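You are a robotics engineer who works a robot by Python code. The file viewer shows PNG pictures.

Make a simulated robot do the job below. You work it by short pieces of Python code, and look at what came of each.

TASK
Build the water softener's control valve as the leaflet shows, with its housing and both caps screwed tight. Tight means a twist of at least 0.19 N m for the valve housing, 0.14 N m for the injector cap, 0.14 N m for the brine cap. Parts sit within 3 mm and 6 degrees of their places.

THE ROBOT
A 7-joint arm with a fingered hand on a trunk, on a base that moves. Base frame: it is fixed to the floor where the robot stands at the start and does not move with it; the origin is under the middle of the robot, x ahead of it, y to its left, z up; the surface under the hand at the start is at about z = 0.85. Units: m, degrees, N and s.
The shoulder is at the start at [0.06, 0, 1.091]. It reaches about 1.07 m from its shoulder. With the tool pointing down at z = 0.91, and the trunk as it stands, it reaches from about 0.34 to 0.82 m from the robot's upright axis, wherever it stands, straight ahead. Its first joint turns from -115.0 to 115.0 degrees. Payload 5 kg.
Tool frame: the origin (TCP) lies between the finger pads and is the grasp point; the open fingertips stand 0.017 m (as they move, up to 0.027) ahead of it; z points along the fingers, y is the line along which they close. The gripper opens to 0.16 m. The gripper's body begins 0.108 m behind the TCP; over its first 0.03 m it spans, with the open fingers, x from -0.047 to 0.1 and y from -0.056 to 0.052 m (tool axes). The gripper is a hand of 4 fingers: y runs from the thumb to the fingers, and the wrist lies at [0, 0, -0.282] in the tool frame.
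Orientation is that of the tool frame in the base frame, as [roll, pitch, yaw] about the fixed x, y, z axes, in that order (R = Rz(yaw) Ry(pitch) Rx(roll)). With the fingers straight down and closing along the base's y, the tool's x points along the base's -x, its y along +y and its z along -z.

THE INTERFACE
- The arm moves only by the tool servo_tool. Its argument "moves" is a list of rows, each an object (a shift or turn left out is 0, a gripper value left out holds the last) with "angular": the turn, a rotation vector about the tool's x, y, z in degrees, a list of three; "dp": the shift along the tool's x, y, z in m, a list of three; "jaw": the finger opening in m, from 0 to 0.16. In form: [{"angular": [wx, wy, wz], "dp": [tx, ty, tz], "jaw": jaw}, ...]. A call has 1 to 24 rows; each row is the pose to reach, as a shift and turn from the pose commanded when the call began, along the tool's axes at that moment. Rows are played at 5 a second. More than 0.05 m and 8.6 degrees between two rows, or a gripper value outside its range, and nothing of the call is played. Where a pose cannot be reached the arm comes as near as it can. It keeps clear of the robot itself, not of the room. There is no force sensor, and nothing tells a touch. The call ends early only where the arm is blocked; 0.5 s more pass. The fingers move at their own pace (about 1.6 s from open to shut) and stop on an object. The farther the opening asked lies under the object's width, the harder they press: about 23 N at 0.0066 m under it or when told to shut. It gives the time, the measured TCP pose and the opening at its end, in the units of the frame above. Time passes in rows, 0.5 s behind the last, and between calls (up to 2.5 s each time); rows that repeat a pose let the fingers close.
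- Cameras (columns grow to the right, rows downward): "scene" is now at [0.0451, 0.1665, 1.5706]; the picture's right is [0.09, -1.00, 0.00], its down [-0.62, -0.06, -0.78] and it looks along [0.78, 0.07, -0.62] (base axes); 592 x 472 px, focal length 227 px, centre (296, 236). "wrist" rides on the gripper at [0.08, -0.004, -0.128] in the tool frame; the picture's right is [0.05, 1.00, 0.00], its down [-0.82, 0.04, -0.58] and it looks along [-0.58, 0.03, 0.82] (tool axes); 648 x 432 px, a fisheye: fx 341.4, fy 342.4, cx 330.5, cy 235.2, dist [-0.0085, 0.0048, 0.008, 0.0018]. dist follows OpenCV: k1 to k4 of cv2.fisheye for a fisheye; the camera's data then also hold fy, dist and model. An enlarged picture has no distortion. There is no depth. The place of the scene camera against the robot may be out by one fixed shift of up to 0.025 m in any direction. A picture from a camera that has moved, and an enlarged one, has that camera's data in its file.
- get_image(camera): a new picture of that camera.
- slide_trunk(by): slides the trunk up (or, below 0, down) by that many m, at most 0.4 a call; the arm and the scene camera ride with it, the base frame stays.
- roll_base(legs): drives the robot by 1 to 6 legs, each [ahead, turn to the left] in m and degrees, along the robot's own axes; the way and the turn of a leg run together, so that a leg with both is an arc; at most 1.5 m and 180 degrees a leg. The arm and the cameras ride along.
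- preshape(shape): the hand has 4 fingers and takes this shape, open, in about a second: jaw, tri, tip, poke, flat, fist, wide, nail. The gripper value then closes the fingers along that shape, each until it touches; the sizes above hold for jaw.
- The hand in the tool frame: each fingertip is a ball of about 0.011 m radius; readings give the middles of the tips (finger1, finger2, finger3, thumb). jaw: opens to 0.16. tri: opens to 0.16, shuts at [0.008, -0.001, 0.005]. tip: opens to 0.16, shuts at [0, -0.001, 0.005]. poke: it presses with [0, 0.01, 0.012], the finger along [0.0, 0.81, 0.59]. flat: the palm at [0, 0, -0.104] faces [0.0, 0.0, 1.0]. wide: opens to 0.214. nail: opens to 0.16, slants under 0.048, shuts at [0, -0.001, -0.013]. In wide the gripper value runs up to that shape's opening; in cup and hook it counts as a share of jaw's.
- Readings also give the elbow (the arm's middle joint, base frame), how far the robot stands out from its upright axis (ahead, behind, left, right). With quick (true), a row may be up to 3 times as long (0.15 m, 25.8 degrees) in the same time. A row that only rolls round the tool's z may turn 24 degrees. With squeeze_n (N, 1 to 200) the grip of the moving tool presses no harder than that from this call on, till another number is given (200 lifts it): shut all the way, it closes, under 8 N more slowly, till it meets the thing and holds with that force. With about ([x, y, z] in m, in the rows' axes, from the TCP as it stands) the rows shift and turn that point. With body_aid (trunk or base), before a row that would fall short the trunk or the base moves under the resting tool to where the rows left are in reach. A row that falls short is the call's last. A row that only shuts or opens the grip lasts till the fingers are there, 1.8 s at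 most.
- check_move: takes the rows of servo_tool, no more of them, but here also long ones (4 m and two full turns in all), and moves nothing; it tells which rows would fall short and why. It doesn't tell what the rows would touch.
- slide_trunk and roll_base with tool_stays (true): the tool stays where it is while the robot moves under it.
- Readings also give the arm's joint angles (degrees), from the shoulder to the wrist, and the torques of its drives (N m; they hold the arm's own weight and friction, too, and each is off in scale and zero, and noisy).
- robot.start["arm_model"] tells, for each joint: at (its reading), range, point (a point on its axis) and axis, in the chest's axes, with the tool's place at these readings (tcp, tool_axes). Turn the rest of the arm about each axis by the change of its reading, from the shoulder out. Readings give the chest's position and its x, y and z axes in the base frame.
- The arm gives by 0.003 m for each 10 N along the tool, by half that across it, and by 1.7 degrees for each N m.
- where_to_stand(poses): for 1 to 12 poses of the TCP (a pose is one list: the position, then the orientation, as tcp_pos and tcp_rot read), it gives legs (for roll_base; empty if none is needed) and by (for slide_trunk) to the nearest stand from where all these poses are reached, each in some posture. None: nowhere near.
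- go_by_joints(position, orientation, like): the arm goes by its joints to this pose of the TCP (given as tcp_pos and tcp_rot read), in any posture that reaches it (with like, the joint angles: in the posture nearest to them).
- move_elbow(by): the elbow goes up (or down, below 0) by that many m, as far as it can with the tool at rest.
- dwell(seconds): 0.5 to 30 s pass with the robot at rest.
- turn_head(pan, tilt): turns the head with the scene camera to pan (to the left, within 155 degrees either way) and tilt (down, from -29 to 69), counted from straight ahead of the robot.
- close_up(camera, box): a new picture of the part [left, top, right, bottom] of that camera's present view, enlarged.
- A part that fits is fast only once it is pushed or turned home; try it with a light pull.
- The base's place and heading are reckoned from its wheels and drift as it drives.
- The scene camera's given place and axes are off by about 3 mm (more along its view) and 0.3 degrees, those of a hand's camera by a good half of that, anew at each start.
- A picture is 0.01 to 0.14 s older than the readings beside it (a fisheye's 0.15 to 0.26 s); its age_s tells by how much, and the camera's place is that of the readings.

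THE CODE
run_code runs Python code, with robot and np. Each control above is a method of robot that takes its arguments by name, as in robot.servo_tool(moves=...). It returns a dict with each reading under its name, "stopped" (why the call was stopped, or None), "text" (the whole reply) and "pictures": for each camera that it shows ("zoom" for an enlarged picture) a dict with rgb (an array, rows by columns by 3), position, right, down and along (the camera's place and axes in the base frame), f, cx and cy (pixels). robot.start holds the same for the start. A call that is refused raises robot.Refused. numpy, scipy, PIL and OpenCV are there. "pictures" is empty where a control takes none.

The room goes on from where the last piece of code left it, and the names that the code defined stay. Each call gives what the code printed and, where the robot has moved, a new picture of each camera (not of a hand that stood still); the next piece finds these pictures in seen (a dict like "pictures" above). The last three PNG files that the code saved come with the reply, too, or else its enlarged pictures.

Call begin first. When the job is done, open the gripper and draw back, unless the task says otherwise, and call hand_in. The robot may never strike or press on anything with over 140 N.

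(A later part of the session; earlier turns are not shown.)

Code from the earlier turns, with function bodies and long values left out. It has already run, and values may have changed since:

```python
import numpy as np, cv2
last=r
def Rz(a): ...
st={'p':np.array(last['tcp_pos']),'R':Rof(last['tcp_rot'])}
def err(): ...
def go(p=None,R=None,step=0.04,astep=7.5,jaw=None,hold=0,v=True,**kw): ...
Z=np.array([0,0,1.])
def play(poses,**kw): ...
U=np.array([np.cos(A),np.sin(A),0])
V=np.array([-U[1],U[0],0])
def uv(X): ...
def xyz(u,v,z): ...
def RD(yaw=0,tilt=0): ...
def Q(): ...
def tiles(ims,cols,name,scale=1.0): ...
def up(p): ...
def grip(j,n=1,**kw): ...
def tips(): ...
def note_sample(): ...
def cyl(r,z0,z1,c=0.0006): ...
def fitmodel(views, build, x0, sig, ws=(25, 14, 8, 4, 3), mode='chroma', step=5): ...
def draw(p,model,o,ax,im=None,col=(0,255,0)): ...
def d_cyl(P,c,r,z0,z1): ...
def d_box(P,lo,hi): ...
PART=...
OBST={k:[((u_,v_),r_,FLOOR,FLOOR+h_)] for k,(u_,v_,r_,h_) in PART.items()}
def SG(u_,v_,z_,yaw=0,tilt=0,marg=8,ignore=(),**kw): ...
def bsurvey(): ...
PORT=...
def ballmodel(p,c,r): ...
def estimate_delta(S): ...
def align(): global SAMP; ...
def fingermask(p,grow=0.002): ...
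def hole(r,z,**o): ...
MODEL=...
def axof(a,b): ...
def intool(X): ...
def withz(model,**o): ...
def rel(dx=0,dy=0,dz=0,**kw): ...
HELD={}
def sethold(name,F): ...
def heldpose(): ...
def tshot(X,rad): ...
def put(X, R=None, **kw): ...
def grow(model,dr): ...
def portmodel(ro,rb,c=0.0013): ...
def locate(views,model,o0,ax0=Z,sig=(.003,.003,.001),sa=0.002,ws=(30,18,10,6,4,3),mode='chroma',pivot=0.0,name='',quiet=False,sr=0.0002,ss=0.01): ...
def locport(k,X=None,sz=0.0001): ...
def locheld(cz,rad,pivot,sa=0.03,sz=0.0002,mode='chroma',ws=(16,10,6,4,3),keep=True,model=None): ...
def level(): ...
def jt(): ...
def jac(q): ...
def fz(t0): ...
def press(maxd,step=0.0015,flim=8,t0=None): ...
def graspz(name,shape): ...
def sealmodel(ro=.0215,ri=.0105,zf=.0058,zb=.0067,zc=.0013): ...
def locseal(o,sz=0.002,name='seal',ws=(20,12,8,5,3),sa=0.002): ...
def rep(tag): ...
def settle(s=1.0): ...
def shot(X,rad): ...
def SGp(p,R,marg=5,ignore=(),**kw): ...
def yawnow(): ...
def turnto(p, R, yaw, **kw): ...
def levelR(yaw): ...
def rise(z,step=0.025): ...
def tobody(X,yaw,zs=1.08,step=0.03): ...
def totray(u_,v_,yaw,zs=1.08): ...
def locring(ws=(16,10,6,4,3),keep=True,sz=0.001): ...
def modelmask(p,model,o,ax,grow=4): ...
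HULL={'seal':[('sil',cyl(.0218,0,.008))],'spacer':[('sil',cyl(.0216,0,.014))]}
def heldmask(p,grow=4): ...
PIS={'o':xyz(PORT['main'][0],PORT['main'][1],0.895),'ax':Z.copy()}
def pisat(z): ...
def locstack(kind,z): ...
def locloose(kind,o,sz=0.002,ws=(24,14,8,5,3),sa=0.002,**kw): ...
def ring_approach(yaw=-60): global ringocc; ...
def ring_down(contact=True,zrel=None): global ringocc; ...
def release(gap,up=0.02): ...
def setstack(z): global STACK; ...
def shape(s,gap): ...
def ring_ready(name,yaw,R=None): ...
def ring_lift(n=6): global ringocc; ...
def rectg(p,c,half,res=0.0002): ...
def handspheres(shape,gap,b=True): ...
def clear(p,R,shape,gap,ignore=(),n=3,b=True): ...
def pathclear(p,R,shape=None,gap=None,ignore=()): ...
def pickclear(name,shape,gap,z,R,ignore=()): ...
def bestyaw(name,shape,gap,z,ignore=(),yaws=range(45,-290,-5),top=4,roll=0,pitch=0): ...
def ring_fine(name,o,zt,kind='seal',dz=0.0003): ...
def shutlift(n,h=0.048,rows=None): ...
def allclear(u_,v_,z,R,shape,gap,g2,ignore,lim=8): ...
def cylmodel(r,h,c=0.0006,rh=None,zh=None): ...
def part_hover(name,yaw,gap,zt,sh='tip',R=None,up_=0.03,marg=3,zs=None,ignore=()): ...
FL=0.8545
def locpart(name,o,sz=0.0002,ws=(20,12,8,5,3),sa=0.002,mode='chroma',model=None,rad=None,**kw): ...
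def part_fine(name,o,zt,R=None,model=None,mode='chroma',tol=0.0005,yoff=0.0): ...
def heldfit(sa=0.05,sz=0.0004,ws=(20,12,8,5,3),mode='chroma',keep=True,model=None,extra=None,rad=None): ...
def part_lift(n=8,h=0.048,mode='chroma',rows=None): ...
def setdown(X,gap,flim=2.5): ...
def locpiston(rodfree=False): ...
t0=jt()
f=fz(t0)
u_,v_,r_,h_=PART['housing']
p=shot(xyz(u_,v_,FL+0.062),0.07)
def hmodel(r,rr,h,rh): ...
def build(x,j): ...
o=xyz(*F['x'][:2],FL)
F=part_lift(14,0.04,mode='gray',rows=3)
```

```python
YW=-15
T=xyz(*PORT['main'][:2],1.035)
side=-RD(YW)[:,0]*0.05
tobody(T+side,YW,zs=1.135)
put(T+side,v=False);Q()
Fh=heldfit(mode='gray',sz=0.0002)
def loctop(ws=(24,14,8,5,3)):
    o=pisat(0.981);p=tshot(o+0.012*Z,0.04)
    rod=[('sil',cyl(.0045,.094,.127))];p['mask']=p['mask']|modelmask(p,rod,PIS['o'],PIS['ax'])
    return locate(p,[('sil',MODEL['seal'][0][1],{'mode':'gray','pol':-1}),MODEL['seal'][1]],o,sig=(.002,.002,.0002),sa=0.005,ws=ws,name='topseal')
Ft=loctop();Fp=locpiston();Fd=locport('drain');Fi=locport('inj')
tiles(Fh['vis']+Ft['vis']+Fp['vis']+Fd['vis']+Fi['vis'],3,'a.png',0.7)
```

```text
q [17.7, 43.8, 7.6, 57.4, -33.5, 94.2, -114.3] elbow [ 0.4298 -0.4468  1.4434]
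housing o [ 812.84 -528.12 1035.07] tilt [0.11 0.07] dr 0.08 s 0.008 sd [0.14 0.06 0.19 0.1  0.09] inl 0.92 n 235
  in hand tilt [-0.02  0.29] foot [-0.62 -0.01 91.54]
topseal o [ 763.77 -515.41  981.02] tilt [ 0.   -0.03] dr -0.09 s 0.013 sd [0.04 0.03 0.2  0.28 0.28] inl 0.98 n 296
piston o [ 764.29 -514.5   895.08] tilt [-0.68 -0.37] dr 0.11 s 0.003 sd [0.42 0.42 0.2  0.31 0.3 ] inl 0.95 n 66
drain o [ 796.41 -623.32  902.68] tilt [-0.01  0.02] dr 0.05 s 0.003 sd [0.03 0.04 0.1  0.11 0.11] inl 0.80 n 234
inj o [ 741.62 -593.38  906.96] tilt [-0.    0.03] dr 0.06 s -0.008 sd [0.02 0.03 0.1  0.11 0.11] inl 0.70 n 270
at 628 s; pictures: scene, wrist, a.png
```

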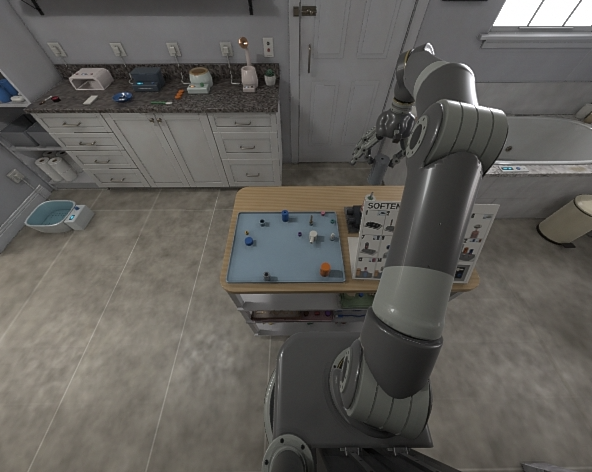

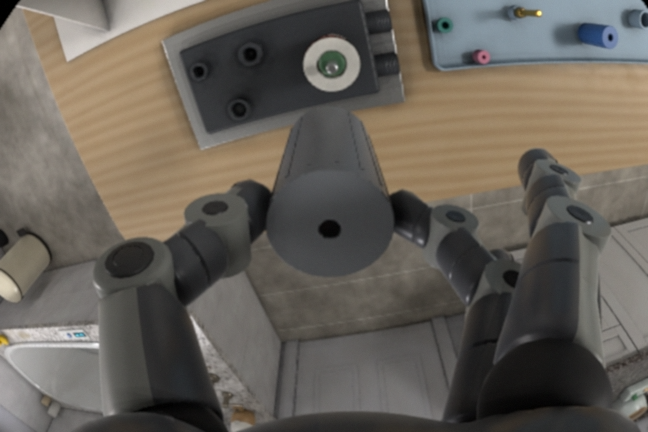

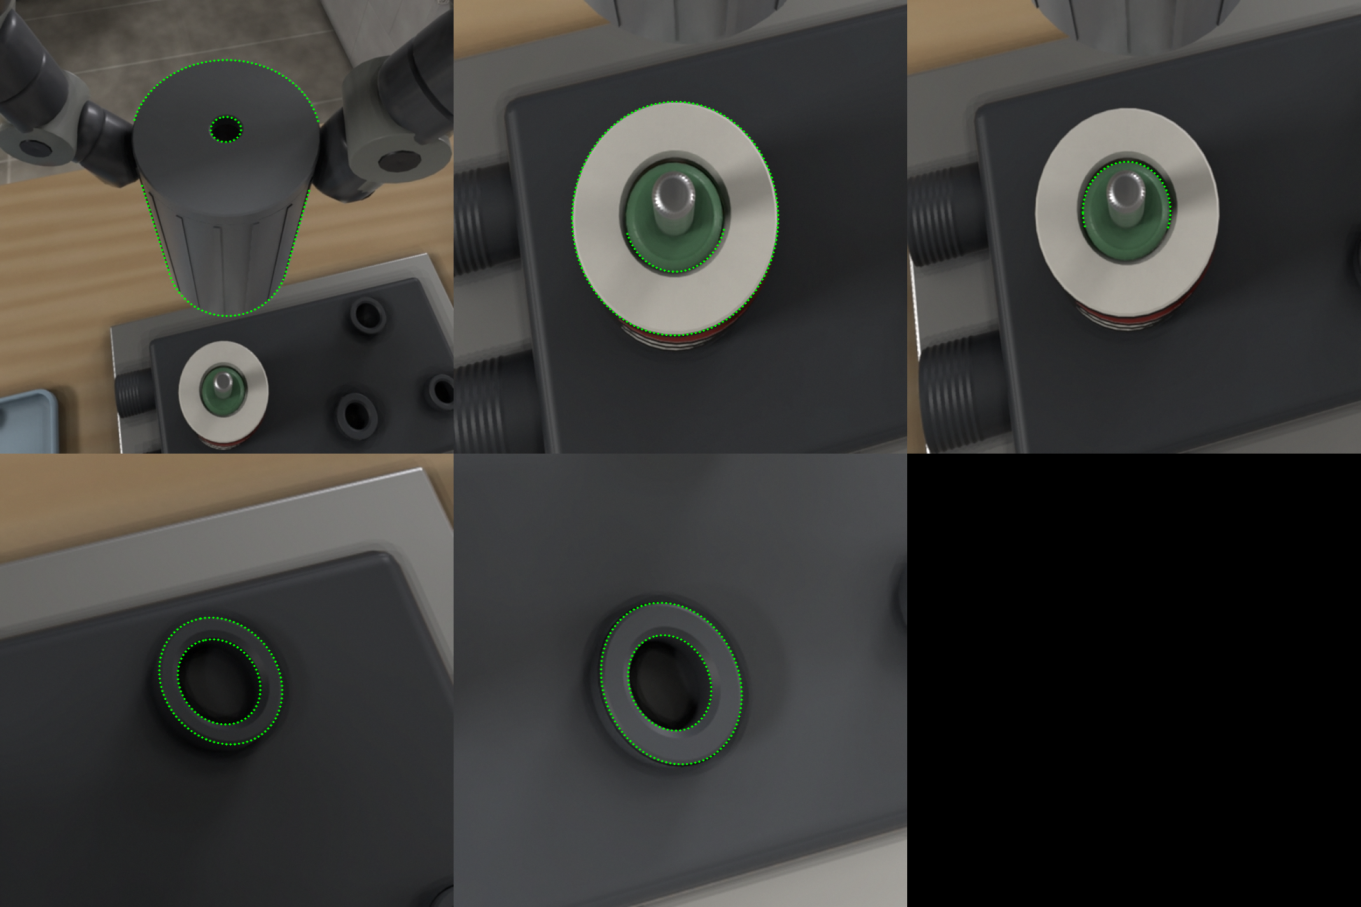

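```python
def delta(ports=('inj','drain')):
    Fs=[locport(k) for k in ports];d=np.mean([F['o']-xyz(*PORT[k][:3]) for F,k in zip(Fs,ports)],0);d[2]=0
    delta.vis=[F['vis'][0] for F in Fs];return d
d0=(Fd['o']-xyz(*PORT['drain'][:3])+Fi['o']-xyz(*PORT['inj'][:3]))/2;d0[2]=0
TOPS=Ft['o']-d0;TOPS[2]=0;M0=xyz(*PORT['main'][:2],0);print(uv(TOPS))
put(TOPS+1.035*Z,level(),step=0.015,v=False);put(TOPS+0.994*Z,step=0.01,v=False)
for it in range(3):
    Fh=heldfit(mode='gray',sz=0.0002);d=delta();off=Fh['o']-(TOPS+d);off[2]=0;print('offset',uv(off)*1000)
    if np.linalg.norm(off)<0.0005: break
    put(Fh['o']-0.8*off,level(),v=False)
tiles(Fh['vis']+delta.vis,3,'a.png',0.7)
```

```text
[ 0.7648 -0.5161  0.    ]
housing o [ 763.86 -516.5   994.12] tilt [0.56 0.19] dr 0.07 s 0.007 sd [0.15 0.06 0.19 0.12 0.07] inl 0.86 n 238
  in hand tilt [-0.51  0.63] foot [ 0.15 -0.58 91.42]
inj o [ 741.05 -593.94  906.96] tilt [0.   0.02] dr 0.03 s -0.011 sd [0.03 0.04 0.1  0.11 0.11] inl 0.74 n 259
drain o [ 795.63 -623.65  902.67] tilt [-0.01  0.01] dr 0.07 s -0.002 sd [0.05 0.05 0.1  0.11 0.11] inl 0.74 n 224
offset [ 0.7634 -0.6465  0.    ]
housing o [ 763.47 -515.85  994.22] tilt [-0.19 -0.08] dr 0.07 s 0.006 sd [0.15 0.06 0.19 0.12 0.08] inl 0.89 n 237
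  in hand tilt [-0.35  0.5 ] foot [-0.04 -0.4  91.32]
inj o [ 741.3  -594.92  906.96] tilt [-0.    0.03] dr 0.04 s -0.009 sd [0.03 0.04 0.1  0.11 0.11] inl 0.75 n 259
drain o [ 796.07 -624.81  902.68] tilt [-0.01  0.02] dr 0.08 s -0.000 sd [0.05 0.05 0.1  0.11 0.11] inl 0.71 n 226
offset [0.0325 1.0724 0.    ]
housing o [ 763.42 -516.71  994.32] tilt [-0.03  0.01] dr 0.07 s 0.005 sd [0.15 0.06 0.19 0.11 0.08] inl 0.89 n 237
  in hand tilt [-0.32  0.5 ] foot [-0.01 -0.39 91.23]
inj o [ 741.05 -595.93  906.96] tilt [0.   0.03] dr 0.03 s -0.009 sd [0.03 0.04 0.1  0.11 0.11] inl 0.74 n 259
drain o [ 795.84 -625.98  902.68] tilt [-0.03 -0.01] dr -0.05 s -0.002 sd [0.05 0.05 0.1  0.11 0.11] inl 0.70 n 225
offset [0.2259 1.3103 0.    ]
at 636 s; pictures: scene, wrist, a.png
```

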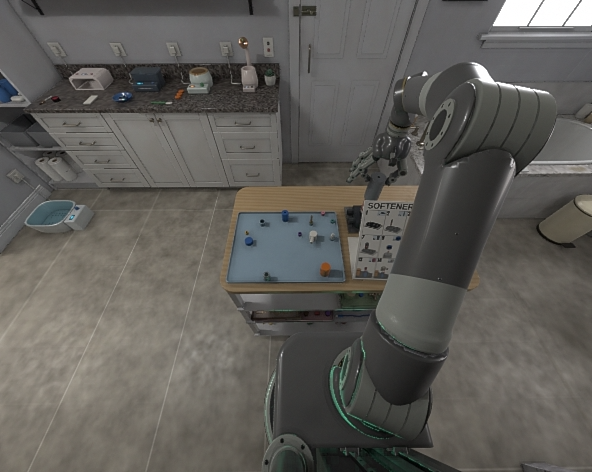

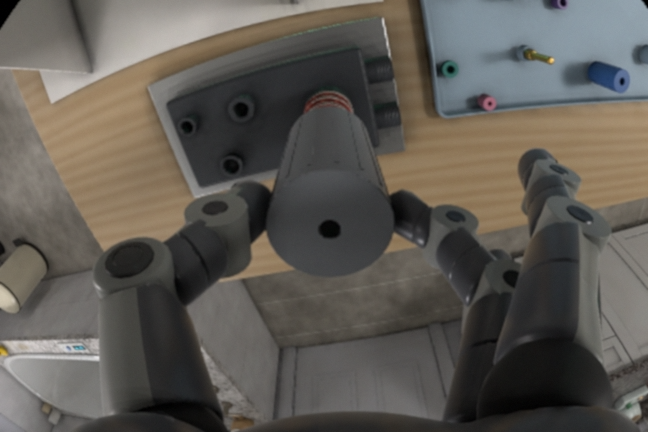

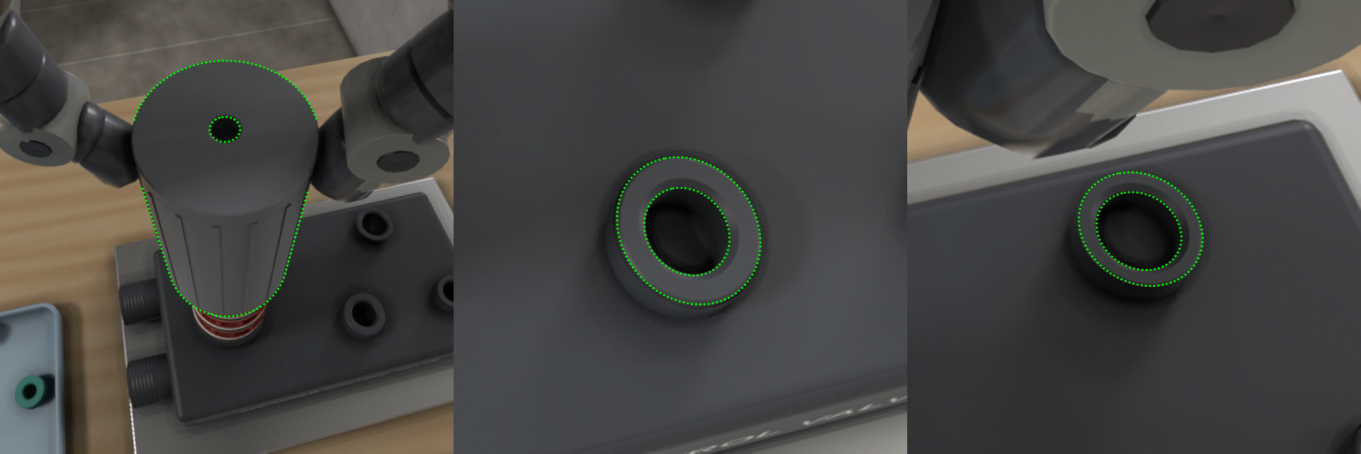

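```python
put(Fh['o']-0.7*off-0.001*Z,v=False)
Fh=heldfit(mode='gray',sz=0.0002);d=delta();off=Fh['o']-(TOPS+d);off[2]=0;print('offset',uv(off)*1000)
def descend(zs,xy=None,flim=3.5,t0=None,step=0.003):
    t0=jt() if t0 is None else t0
    for z in zs:
        o,_=heldpose();X=np.array([*(o[:2] if xy is None else xy[:2]),z])
        put(X,step=step,v=False,hold=1);f=fz(t0);print('z %.1f F %.1f zerr %.1f'%(z*1000,f,err()[0][2]*1000))
        if f>flim: return False
    return True
if np.linalg.norm(off)<0.001:
    t0=jt();ok=descend([0.989,0.986,0.982,0.975,0.968,0.96,0.95],t0=t0)
    Fh=heldfit(mode='gray',sz=0.001);tiles(Fh['vis'],1,'a.png')
```

```text
housing o [ 763.18 -517.38  993.41] tilt [ 0.   -0.15] dr 0.06 s 0.005 sd [0.14 0.06 0.19 0.11 0.09] inl 0.81 n 237
  in hand tilt [-0.36  0.36] foot [ 0.13 -0.18 91.13]
inj o [ 740.22 -594.69  906.96] tilt [0.   0.03] dr 0.03 s -0.009 sd [0.03 0.04 0.1  0.11 0.11] inl 0.74 n 261
drain o [ 794.94 -624.51  902.67] tilt [-0.    0.02] dr 0.09 s -0.000 sd [0.05 0.05 0.1  0.11 0.11] inl 0.73 n 225
offset [ 0.8468 -0.7156  0.    ]
at 637 s; pictures: scene, wrist, 999_zoom.png, 1000_zoom.png, 1001_zoom.png
```

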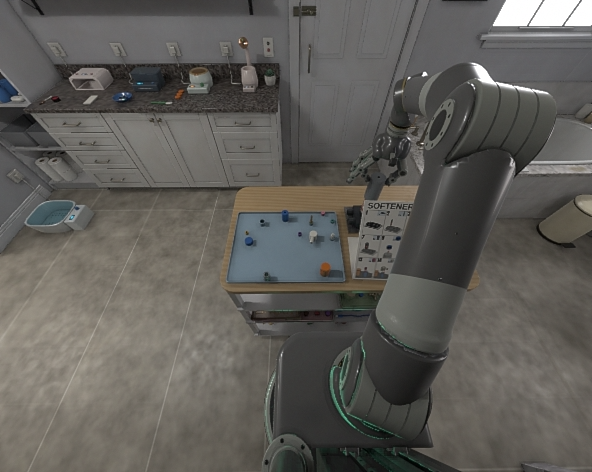

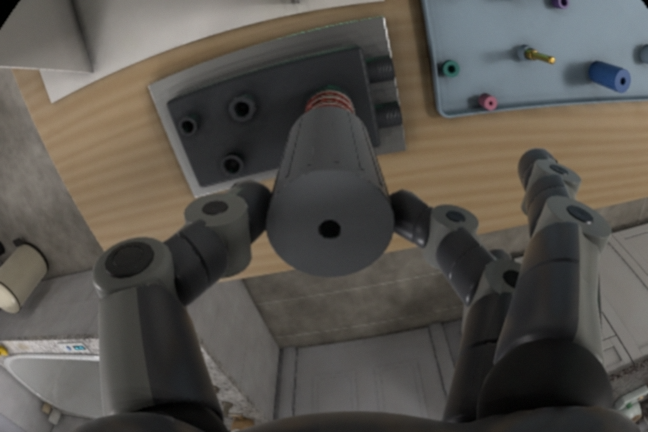

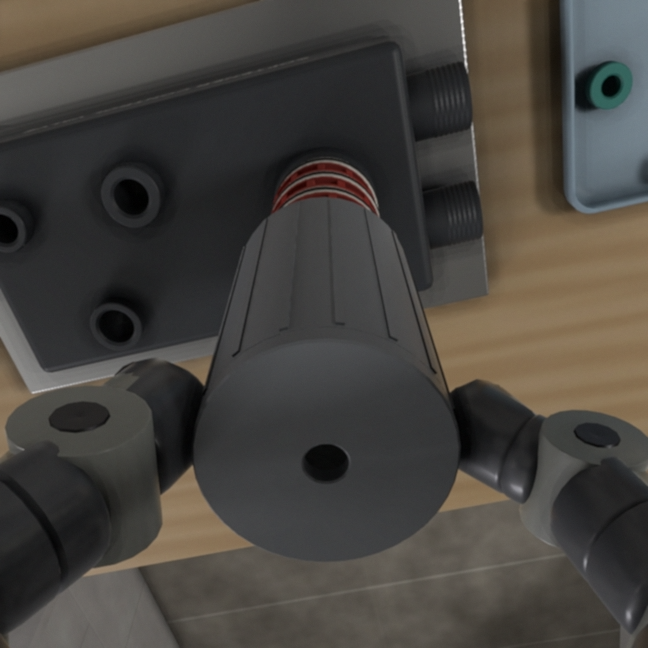

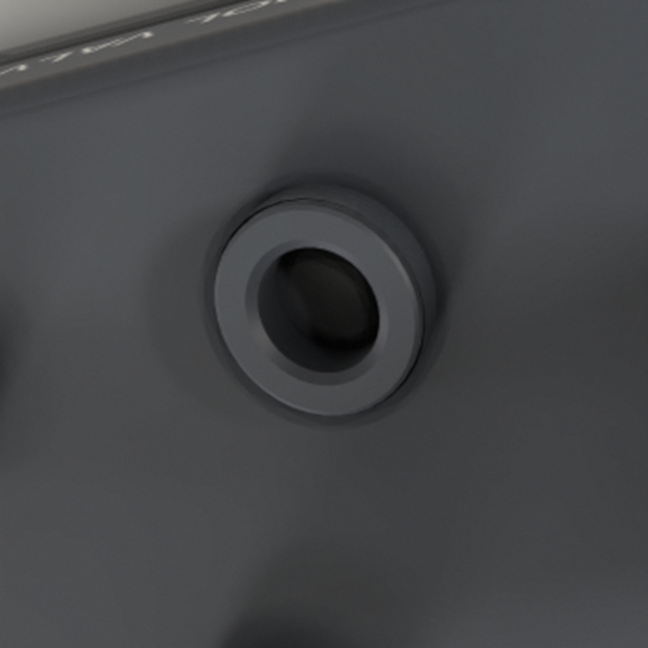

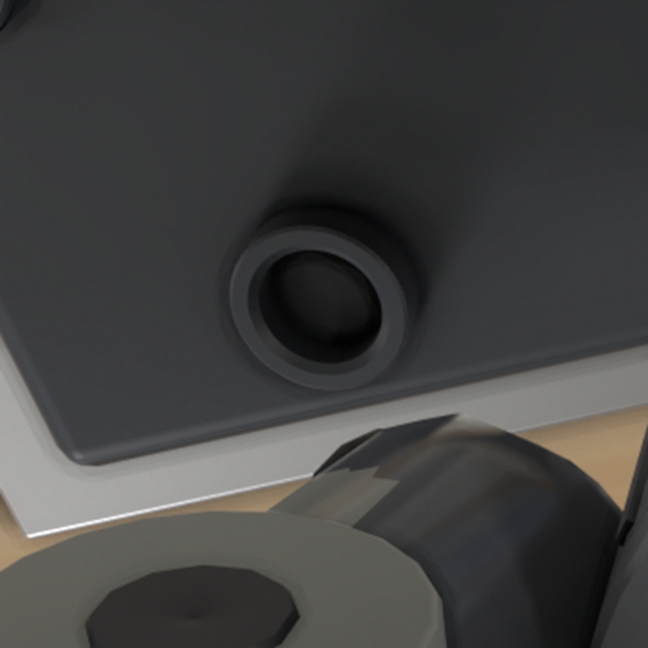

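```python
X=Fh['o']-0.5*off
t0=jt();ok=descend([0.990,0.987,0.984,0.980,0.974,0.966,0.958,0.95],xy=X,t0=t0)
Fh=heldfit(mode='gray',sz=0.001);d=delta();print('vs port axis',uv(Fh['o']-M0-d)*1000);tiles(Fh['vis'],1,'a.png')
```

```text
z 990.0 F 0.2 zerr -0.1
z 987.0 F -0.0 zerr -1.3
z 984.0 F 0.5 zerr 0.8
z 980.0 F -0.2 zerr -1.8
z 974.0 F 0.1 zerr -0.7
z 966.0 F -0.2 zerr -0.9
z 958.0 F -0.6 zerr -0.5
z 950.0 F 0.2 zerr 0.2
housing o [ 762.24 -517.34  950.56] tilt [ 0.08 -0.02] dr 0.04 s 0.002 sd [0.34 0.08 0.48 0.12 0.07] inl 0.86 n 237
  in hand tilt [-0.4  0.5] foot [ 0.54 -0.62 90.57]
inj o [ 740.64 -594.89  906.96] tilt [-0.    0.04] dr 0.02 s -0.005 sd [0.03 0.04 0.1  0.11 0.11] inl 0.74 n 293
drain o [ 795.56 -624.79  902.67] tilt [-0.01  0.01] dr 0.16 s -0.003 sd [0.08 0.06 0.1  0.11 0.11] inl 0.87 n 121
vs port axis [ -0.3263  -1.3768 950.5574]
at 645 s; pictures: scene, wrist, a.png
```

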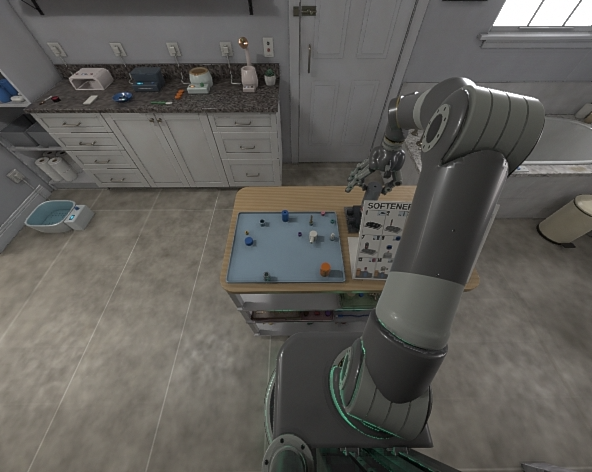

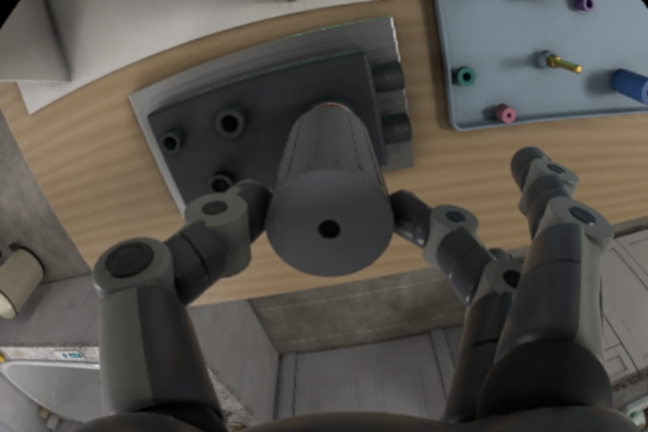

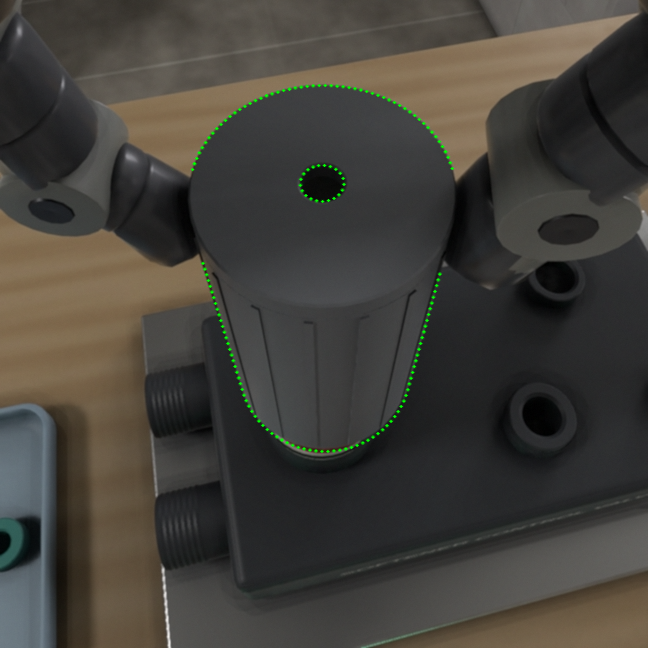

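```python
ok=descend([0.94,0.932,0.928,0.925,0.922,0.919,0.917],t0=t0)
Fh=heldfit(mode='gray',sz=0.001,model=MODEL['housing'][:1]);d=delta(('inj',));print('vs port axis',uv(Fh['o']-M0-d)*1000);tiles(Fh['vis'],1,'a.png')
```

```text
z 940.0 F -0.7 zerr -0.6
z 932.0 F -0.3 zerr -0.7
z 928.0 F -0.5 zerr -0.5
z 925.0 F -0.0 zerr 0.0
z 922.0 F 0.0 zerr 0.0
z 919.0 F -0.5 zerr 0.5
z 917.0 F 0.3 zerr -0.5
housing o [ 761.77 -517.06  916.52] tilt [ 0.36 -0.72] dr 0.01 s 0.001 sd [0.46 0.11 0.58 0.21 0.1 ] inl 0.86 n 194
  in hand tilt [-0.85 -0.1 ] foot [ 1.08 -0.47 91.04]
inj o [ 741.09 -595.07  906.96] tilt [-0.    0.07] dr -0.04 s -0.001 sd [0.03 0.04 0.1  0.11 0.11] inl 0.80 n 304
vs port axis [ -1.1525  -0.8993 916.5229]
at 652 s; pictures: scene, wrist, a.png
```

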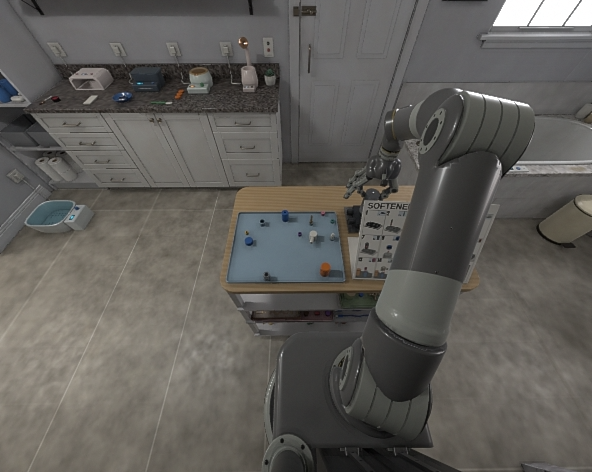

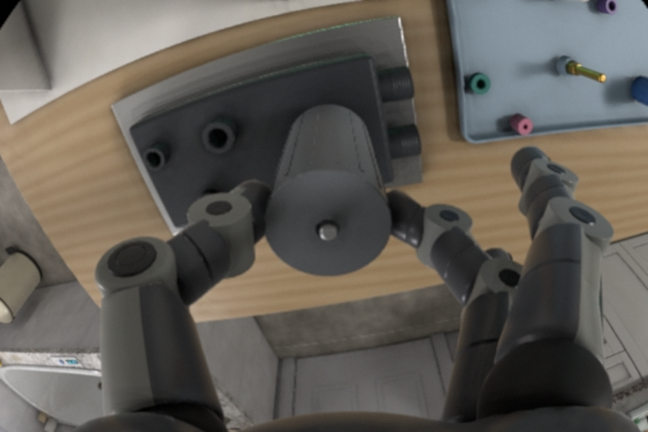

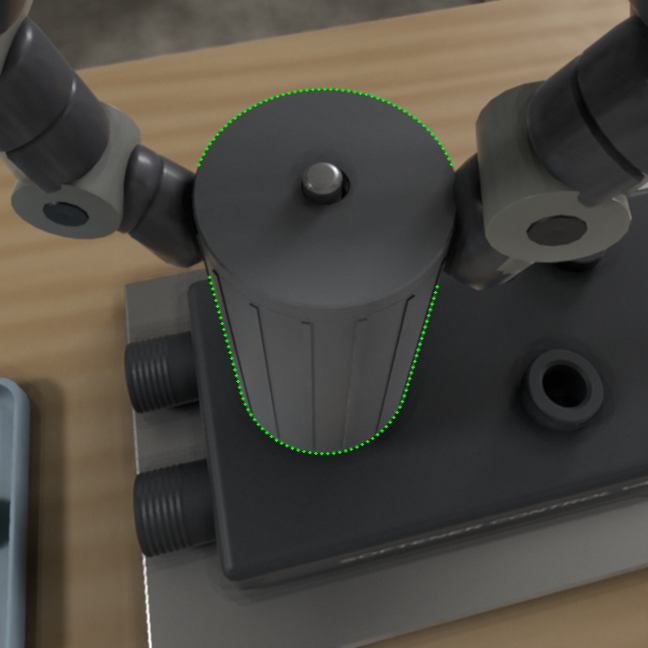

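```python
X=heldpose()[0]+0.0007*U+0.0013*V
ok=descend([0.9155,0.914,0.912,0.910,0.908,0.906,0.904,0.902,0.900,0.898,0.896,0.894],xy=X,t0=t0,flim=4)
Fh=heldfit(mode='gray',sz=0.001,model=MODEL['housing'][:1],keep=False);d=delta(('inj',));print('vs port axis',uv(Fh['o']-M0-d)*1000);tiles(Fh['vis'],1,'a.png');print(jt())
```

```text
z 915.5 F 0.4 zerr -0.2
z 914.0 F -1.1 zerr -0.0
z 912.0 F -0.3 zerr -0.6
z 910.0 F -0.4 zerr 0.5
z 908.0 F -0.2 zerr -0.2
z 906.0 F -1.2 zerr -0.1
z 904.0 F 1.8 zerr 1.5
z 902.0 F 5.2 zerr 3.5
housing o [ 762.49 -516.54  902.09] tilt [0.36 0.15] dr 0.05 s 0.003 sd [0.45 0.11 0.57 0.19 0.09] inl 0.96 n 195
  in hand tilt [-0.63  0.74] foot [ 0.86 -1.21 90.95]
inj o [ 740.38 -594.1   906.95] tilt [0.02 0.06] dr -0.06 s -0.016 sd [0.03 0.05 0.1  0.11 0.11] inl 0.81 n 307
vs port axis [  0.2804  -1.353  902.0868]
[ -0.57 -27.15  -0.16 -14.41  -0.15  -0.27  -0.2 ]
at 657 s; pictures: scene, wrist, a.png
```

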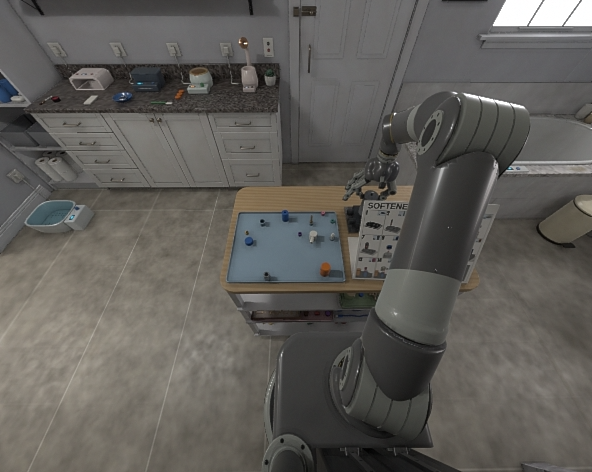

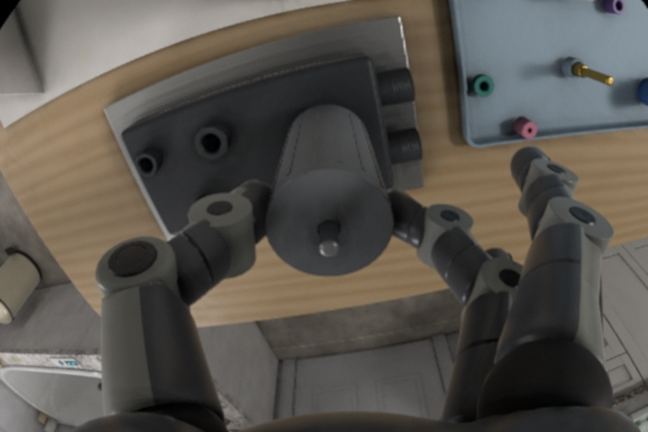

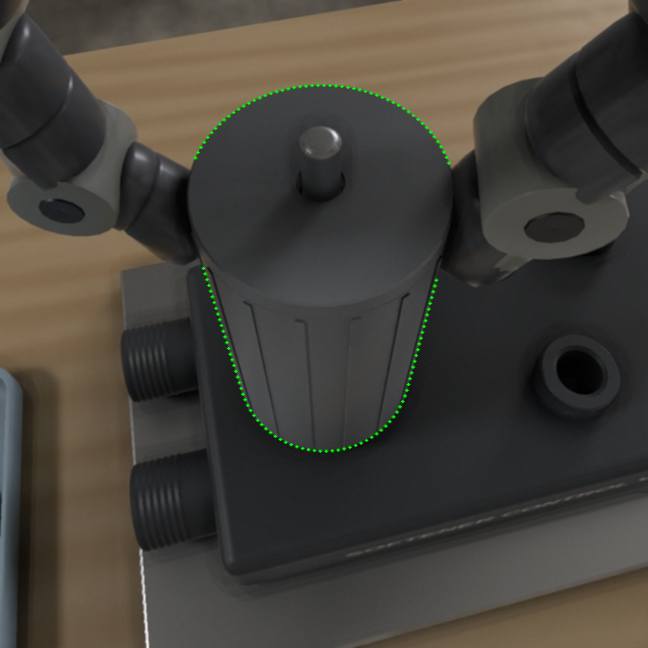

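```python
def protrusion(p0=0.014):
    # rod top above the housing's top, from one picture
    o,ax=heldpose() if HELD else (HS['o'],Z)
    top=o+0.1022*ax;p=shot(top+0.008*ax,0.04)
    def build(x,j):
        return [('circ',[(.0274+x[3],0.)],{'mode':'gray','arc':(-1,-0.25)}),('circ',[(.0046,0.)],{'mode':'gray','arc':(0.3,1),'pol':1})],top+x[0]*U+x[1]*V+x[2]*Z,ax
    pm=dict(p);pm['mask']=p['mask']|modelmask(p,[('sil',cyl(.0045,0.006,0.03))],top,ax,6)
    F=fitmodel([pm],build,[0,0,0,0],[.001,.001,.0005,.0001],ws=(14,8,5,3),step=4);m,c,_=build(F['x'],0)
    def b2(x,j): return [('sil',cyl(.00403,0,x[0],.0008),{'mode':'gray','zmin':x[0]-0.003})],c+x[1]*st['R'][:,1],ax
    F2=fitmodel([p],b2,[p0,0],[.003,.0005],ws=(24,14,8,5,3),step=3)
    im=draw(p,m,c,ax);protrusion.vis=draw(p,*b2(F2['x'],0),im=im)[::-1,::-1]
    return F2['x'][0]
def turn(deg,axis,dz=0.0,astep=7.5,shift=None):
    # clockwise seen from above, about the vertical through axis
    n=int(np.ceil(abs(deg)/astep));ps=[];shift=np.zeros(3) if shift is None else shift
    for k in range(1,n+1):
        Rr=Rz(-deg*k/n);ps.append((axis+Rr@(st['p']-axis)+(shift-dz*Z)*k/n,Rr@st['R'],None))
    return play(ps)
def status(tag=''):
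    e,a=err();print(tag,'yaw %.0f'%yawnow(),'z %.1f'%(st['p'][2]*1000),'err',np.round(uv(e)*1000,1),np.round(a,1),'T',jt(),'gap',last['finger_gap'])
pr=protrusion();print('protrusion',pr*1000);vis=[protrusion.vis];status()
for k in range(3):
    ax_=heldpose()[0]+0.087*Z
    turn(20,ax_,dz=0.0002,shift=0.0003*U+0.0002*V);settle();status()
    pr=protrusion(pr);print('protrusion',pr*1000);vis.append(protrusion.vis)
tiles(vis,4,'a.png',0.6)
```

```text
protrusion 14.370614558508473
 yaw -15 z 993.0 err [0.7 0.6 3.5] [ 0.3 -0.1 -0.2] T [ -0.57 -27.15  -0.16 -14.41  -0.15  -0.27  -0.2 ] gap 0.0447
 yaw -35 z 992.8 err [0.9 0.6 3.4] [ 0.  -0.1  0.3] T [ -0.4  -27.26  -1.05 -14.65  -0.23  -0.38  -0.15] gap 0.0447
protrusion 14.43974468544184
 yaw -55 z 992.6 err [1.1 0.3 3.4] [ 0.2 -0.3  0.3] T [ -0.33 -27.23  -1.75 -13.96  -0.16  -0.28  -0.12] gap 0.0453
protrusion 14.297104640988183
 yaw -75 z 992.4 err [2.6 0.5 3.8] [-0.2 -0.2  0. ] T [ -1.7  -26.9   -1.12 -13.61   0.17  -0.06  -0.11] gap 0.0454
protrusion 14.579657919105738
at 663 s; pictures: scene, wrist, a.png
```

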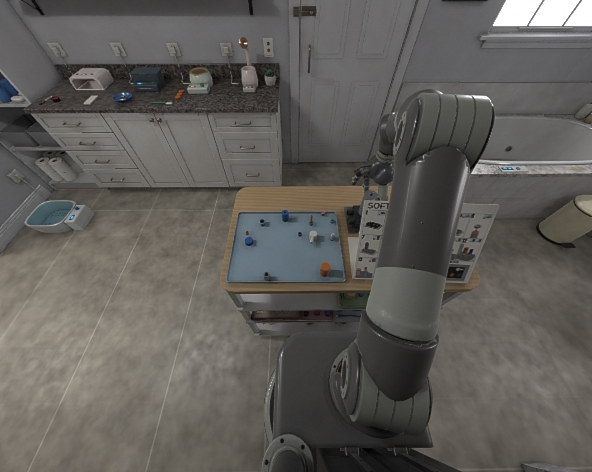

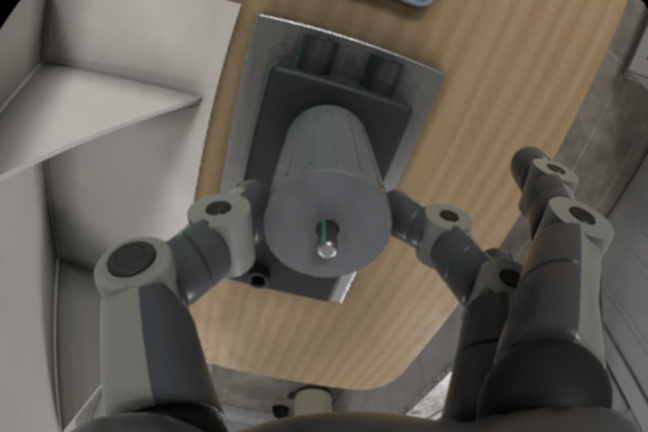

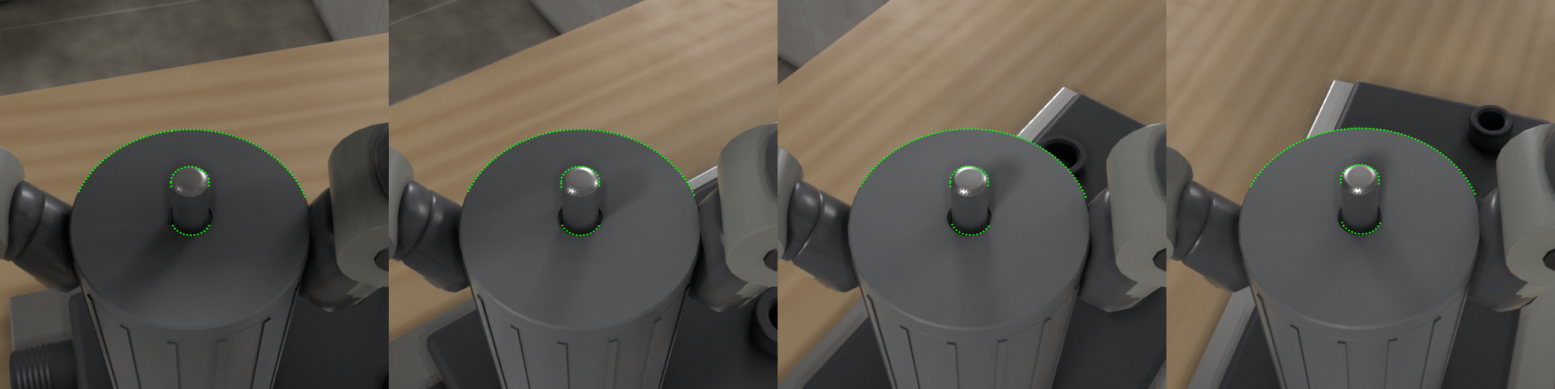

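```python
tips();vis=[]
for k in range(4):
    ax_=heldpose()[0]+0.087*Z
    turn(30,ax_,dz=0.0001,shift=0.0002*U*(k<2));settle();status()
    pr=protrusion(pr);print('protrusion',pr*1000);vis.append(protrusion.vis);tips()
    if jt()[6]>0.1: break
tiles(vis,4,'a.png',0.6);Q()
```

```text
gap 0.0454 [[30.2, 93.9, 4.7], [0.3, 31.5, 5.6], [-29.8, 94.2, 4.7], [-0.4, -34.8, 3.7]]
 yaw -105 z 992.3 err [ 2.7 -0.   3.7] [0.  0.  0.1] T [ -2.2  -27.5   -2.3  -13.45   0.2    0.11  -0.14] gap 0.0454
protrusion 14.693268096469282
gap 0.0454 [[30.2, 93.9, 4.7], [0.0, 31.0, 4.8], [-29.8, 94.2, 4.7], [-0.4, -34.8, 3.7]]
 yaw -135 z 992.2 err [ 2.7 -1.6  3.7] [-0.  -0.2  0. ] T [ -3.17 -27.    -2.39 -13.27   0.47   0.28  -0.15] gap 0.0454
protrusion 15.079466729939549
gap 0.0454 [[30.2, 93.9, 4.7], [0.0, 31.0, 4.8], [-29.8, 94.2, 4.7], [-0.4, -34.8, 3.7]]
 yaw -165 z 992.1 err [ 2.4 -2.   3.7] [-0.1 -0.1  0.1] T [ -4.19 -28.31  -3.07 -13.97   0.59   0.62  -0.12] gap 0.0454
protrusion 15.360490945940237
gap 0.0454 [[30.2, 93.9, 4.7], [0.0, 31.0, 5.9], [-29.8, 94.2, 4.7], [-0.4, -34.8, 3.7]]
 yaw -195 z 992.0 err [ 1.1 -1.8  2.6] [-0.1 -0.4  0. ] T [ -4.4  -28.56  -4.38 -14.98   0.8    0.27  -0.16] gap 0.0453
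protrusion 14.567332053235084
gap 0.0453 [[30.2, 93.9, 4.7], [-0.5, 31.0, 4.6], [-29.8, 94.2, 4.7], [-0.4, -34.8, 3.7]]
q [-7.3, 46.0, -32.6, 80.7, 5.9, 71.5, 55.3] elbow [ 0.4468 -0.348   1.4347]
at 671 s; pictures: scene, wrist, a.png
```

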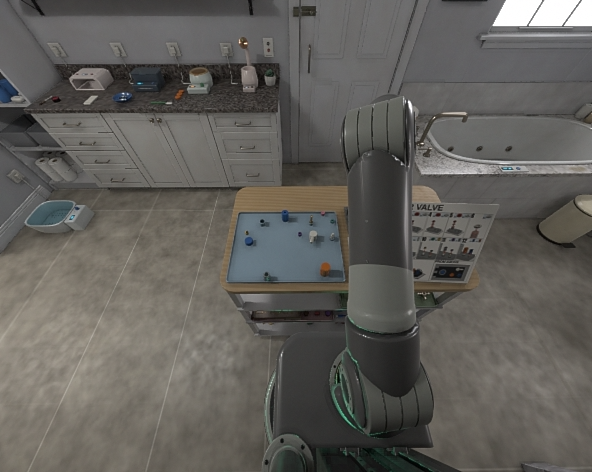

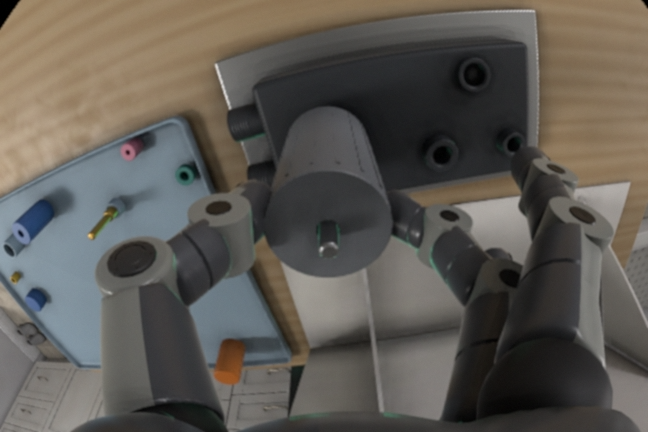

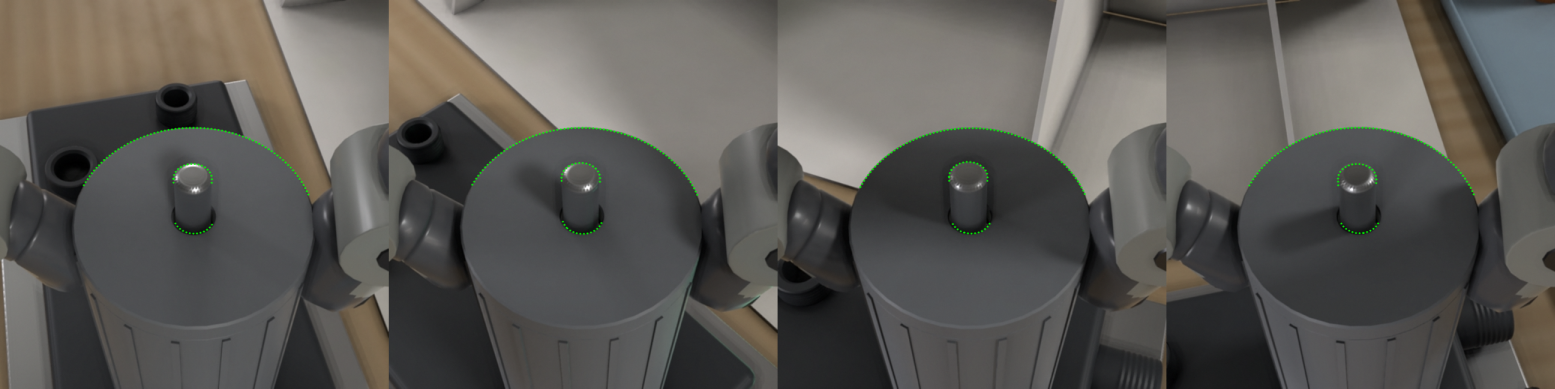

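```python
go(st['p']+0.002*Z,v=False);grip(0.068,2);HELD.clear()
HS={'o':xyz(*PORT['main'][:2],0.9035)}
OBST.pop('stack',None);OBST['housing']=[(PORT['main'][:2],.0277,.895,1.007)]
def lochousing(sz=0.002,sa=0.01):
    p=shot(HS['o']+0.062*Z,0.07);p['mask']=p['mask']|modelmask(p,[('sil',cyl(.0045,0.104,0.13))],HS['o'],Z,6)
    m=[MODEL['housing'][0],('circ',[(.0046,.1022)],{'mode':'gray','arc':(0.3,1),'pol':1})]
    F=locate(p,m,HS['o'],sig=(.002,.002,sz),sa=sa,pivot=0.087,ws=(20,12,8,5,3),mode='gray',name='housing',sr=0.00005,ss=0.002);return F
Fh=lochousing();print(intool(Fh['o']+0.087*Fh['ax'])*1000);status();HS['o']=Fh['o']
pr=protrusion(0.0155);print(pr*1000)
tiles(Fh['vis']+[protrusion.vis],2,'a.png')
```

```text
housing o [ 761.8  -515.79  904.98] tilt [ 0.38 -0.05] dr 0.01 s 0.000 sd [0.26 0.06 0.34 0.11 0.06] inl 0.96 n 239
[-0.5798  1.351   2.0884]
 yaw -195 z 994.0 err [ 2.2 -1.2  0.2] [-0.1 -0.3  0. ] T [ -2.14 -29.67  -7.05 -14.48   0.04   0.39  -0.18] gap 0.0688
14.8490903890036
at 675 s; pictures: scene, wrist, a.png
```

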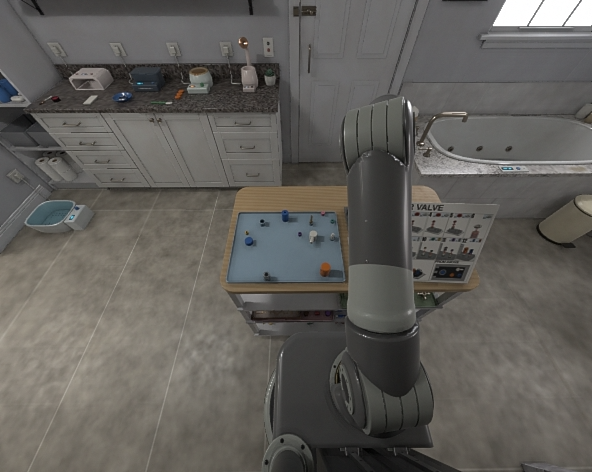

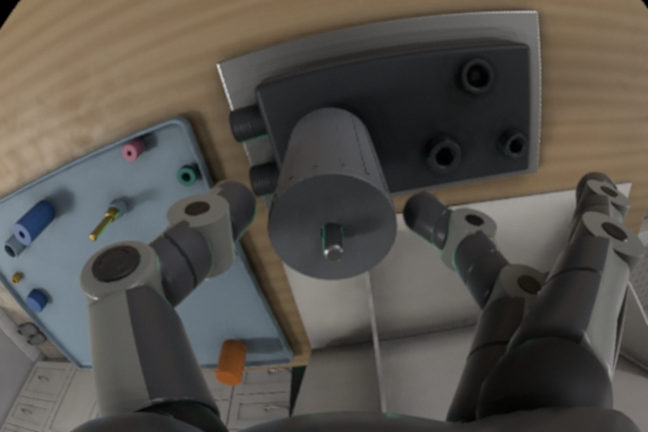

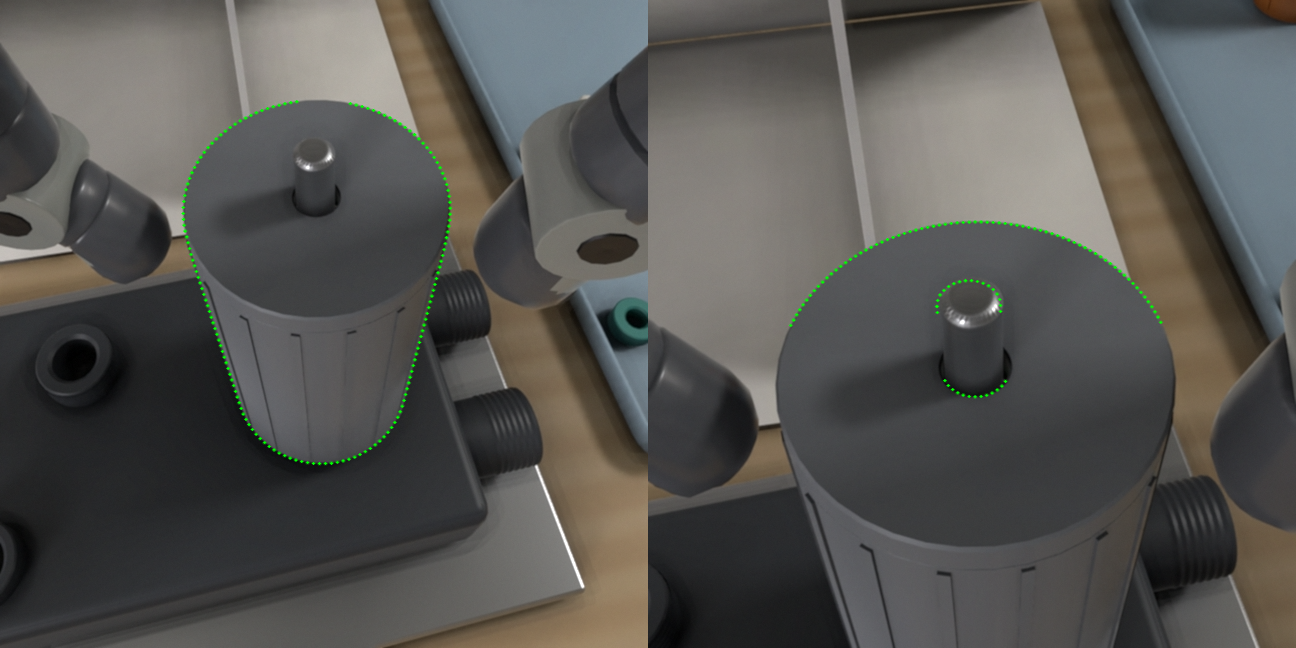

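```python
SAMP=[]
c=st['p'].copy()
for yaw in (-170,-140,-110,-80,-50,-20,10):
    SGp(c,RD(yaw),ignore=('housing','piston'),marg=15,v=False,hold=3);note_sample();status()
fX=align()
Fh=lochousing();print(intool(Fh['o']+0.087*Fh['ax'])*1000);HS['o']=Fh['o'];d=delta(('inj',));Q()
tiles(Fh['vis'],1,'a.png')
```

```text
yaw -170 z 994.0 err [ 1.6 -1.   0.1] [-0.   0.4  0.1] T [ -2.47 -29.96  -5.76 -15.15   0.14   0.32  -0.19] gap 0.0688
 yaw -140 z 994.0 err [ 2.4 -0.7 -0. ] [ 0.  -0.2  0.1] T [ -2.03 -30.51  -4.03 -15.1    0.17   0.32  -0.08] gap 0.0688
 yaw -110 z 994.0 err [ 2.  -0.8  0.4] [ 0.  -0.1  0.2] T [ -2.1  -30.15  -2.93 -16.1    0.2    0.45  -0.15] gap 0.0688
 yaw -80 z 994.0 err [ 2.2 -1.3  0.1] [-0.1  0.1  0. ] T [ -1.41 -30.75  -1.01 -16.01   0.1    0.32  -0.15] gap 0.0688
 yaw -50 z 994.0 err [ 1.8 -1.2  0.3] [-0.  -0.1  0.3] T [ -2.44 -30.67  -0.08 -15.93   0.25   0.41  -0.22] gap 0.0688
 yaw -20 z 994.0 err [ 2.3 -1.4  0.1] [ 0.1 -0.1  0.3] T [ -2.42 -30.41   1.26 -15.95   0.25   0.49  -0.11] gap 0.0688
 yaw 10 z 994.0 err [ 1.9 -1.4  0.1] [ 0.2 -0.1  0.2] T [ -1.95 -30.07   2.85 -15.61   0.17   0.41  -0.14] gap 0.0688
n 7 dt [2.2896 0.3015 0.1076] deg [ 0.0444 -0.0073  0.1713] rms 0.5941132362333951
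housing o [ 763.86 -516.33  905.01] tilt [0.01 0.01] dr 0.01 s 0.000 sd [0.26 0.07 0.35 0.12 0.07] inl 0.97 n 233
[ 1.5038 -0.2363  2.1476]
inj o [ 742.89 -595.2   906.96] tilt [-0.01  0.04] dr -0.02 s -0.004 sd [0.03 0.03 0.1  0.11 0.11] inl 0.79 n 358
q [23.5, 42.5, 15.1, 81.0, -30.5, 67.9, -124.5] elbow [ 0.4138 -0.4709  1.451 ]
at 686 s; pictures: scene, wrist, a.png
```

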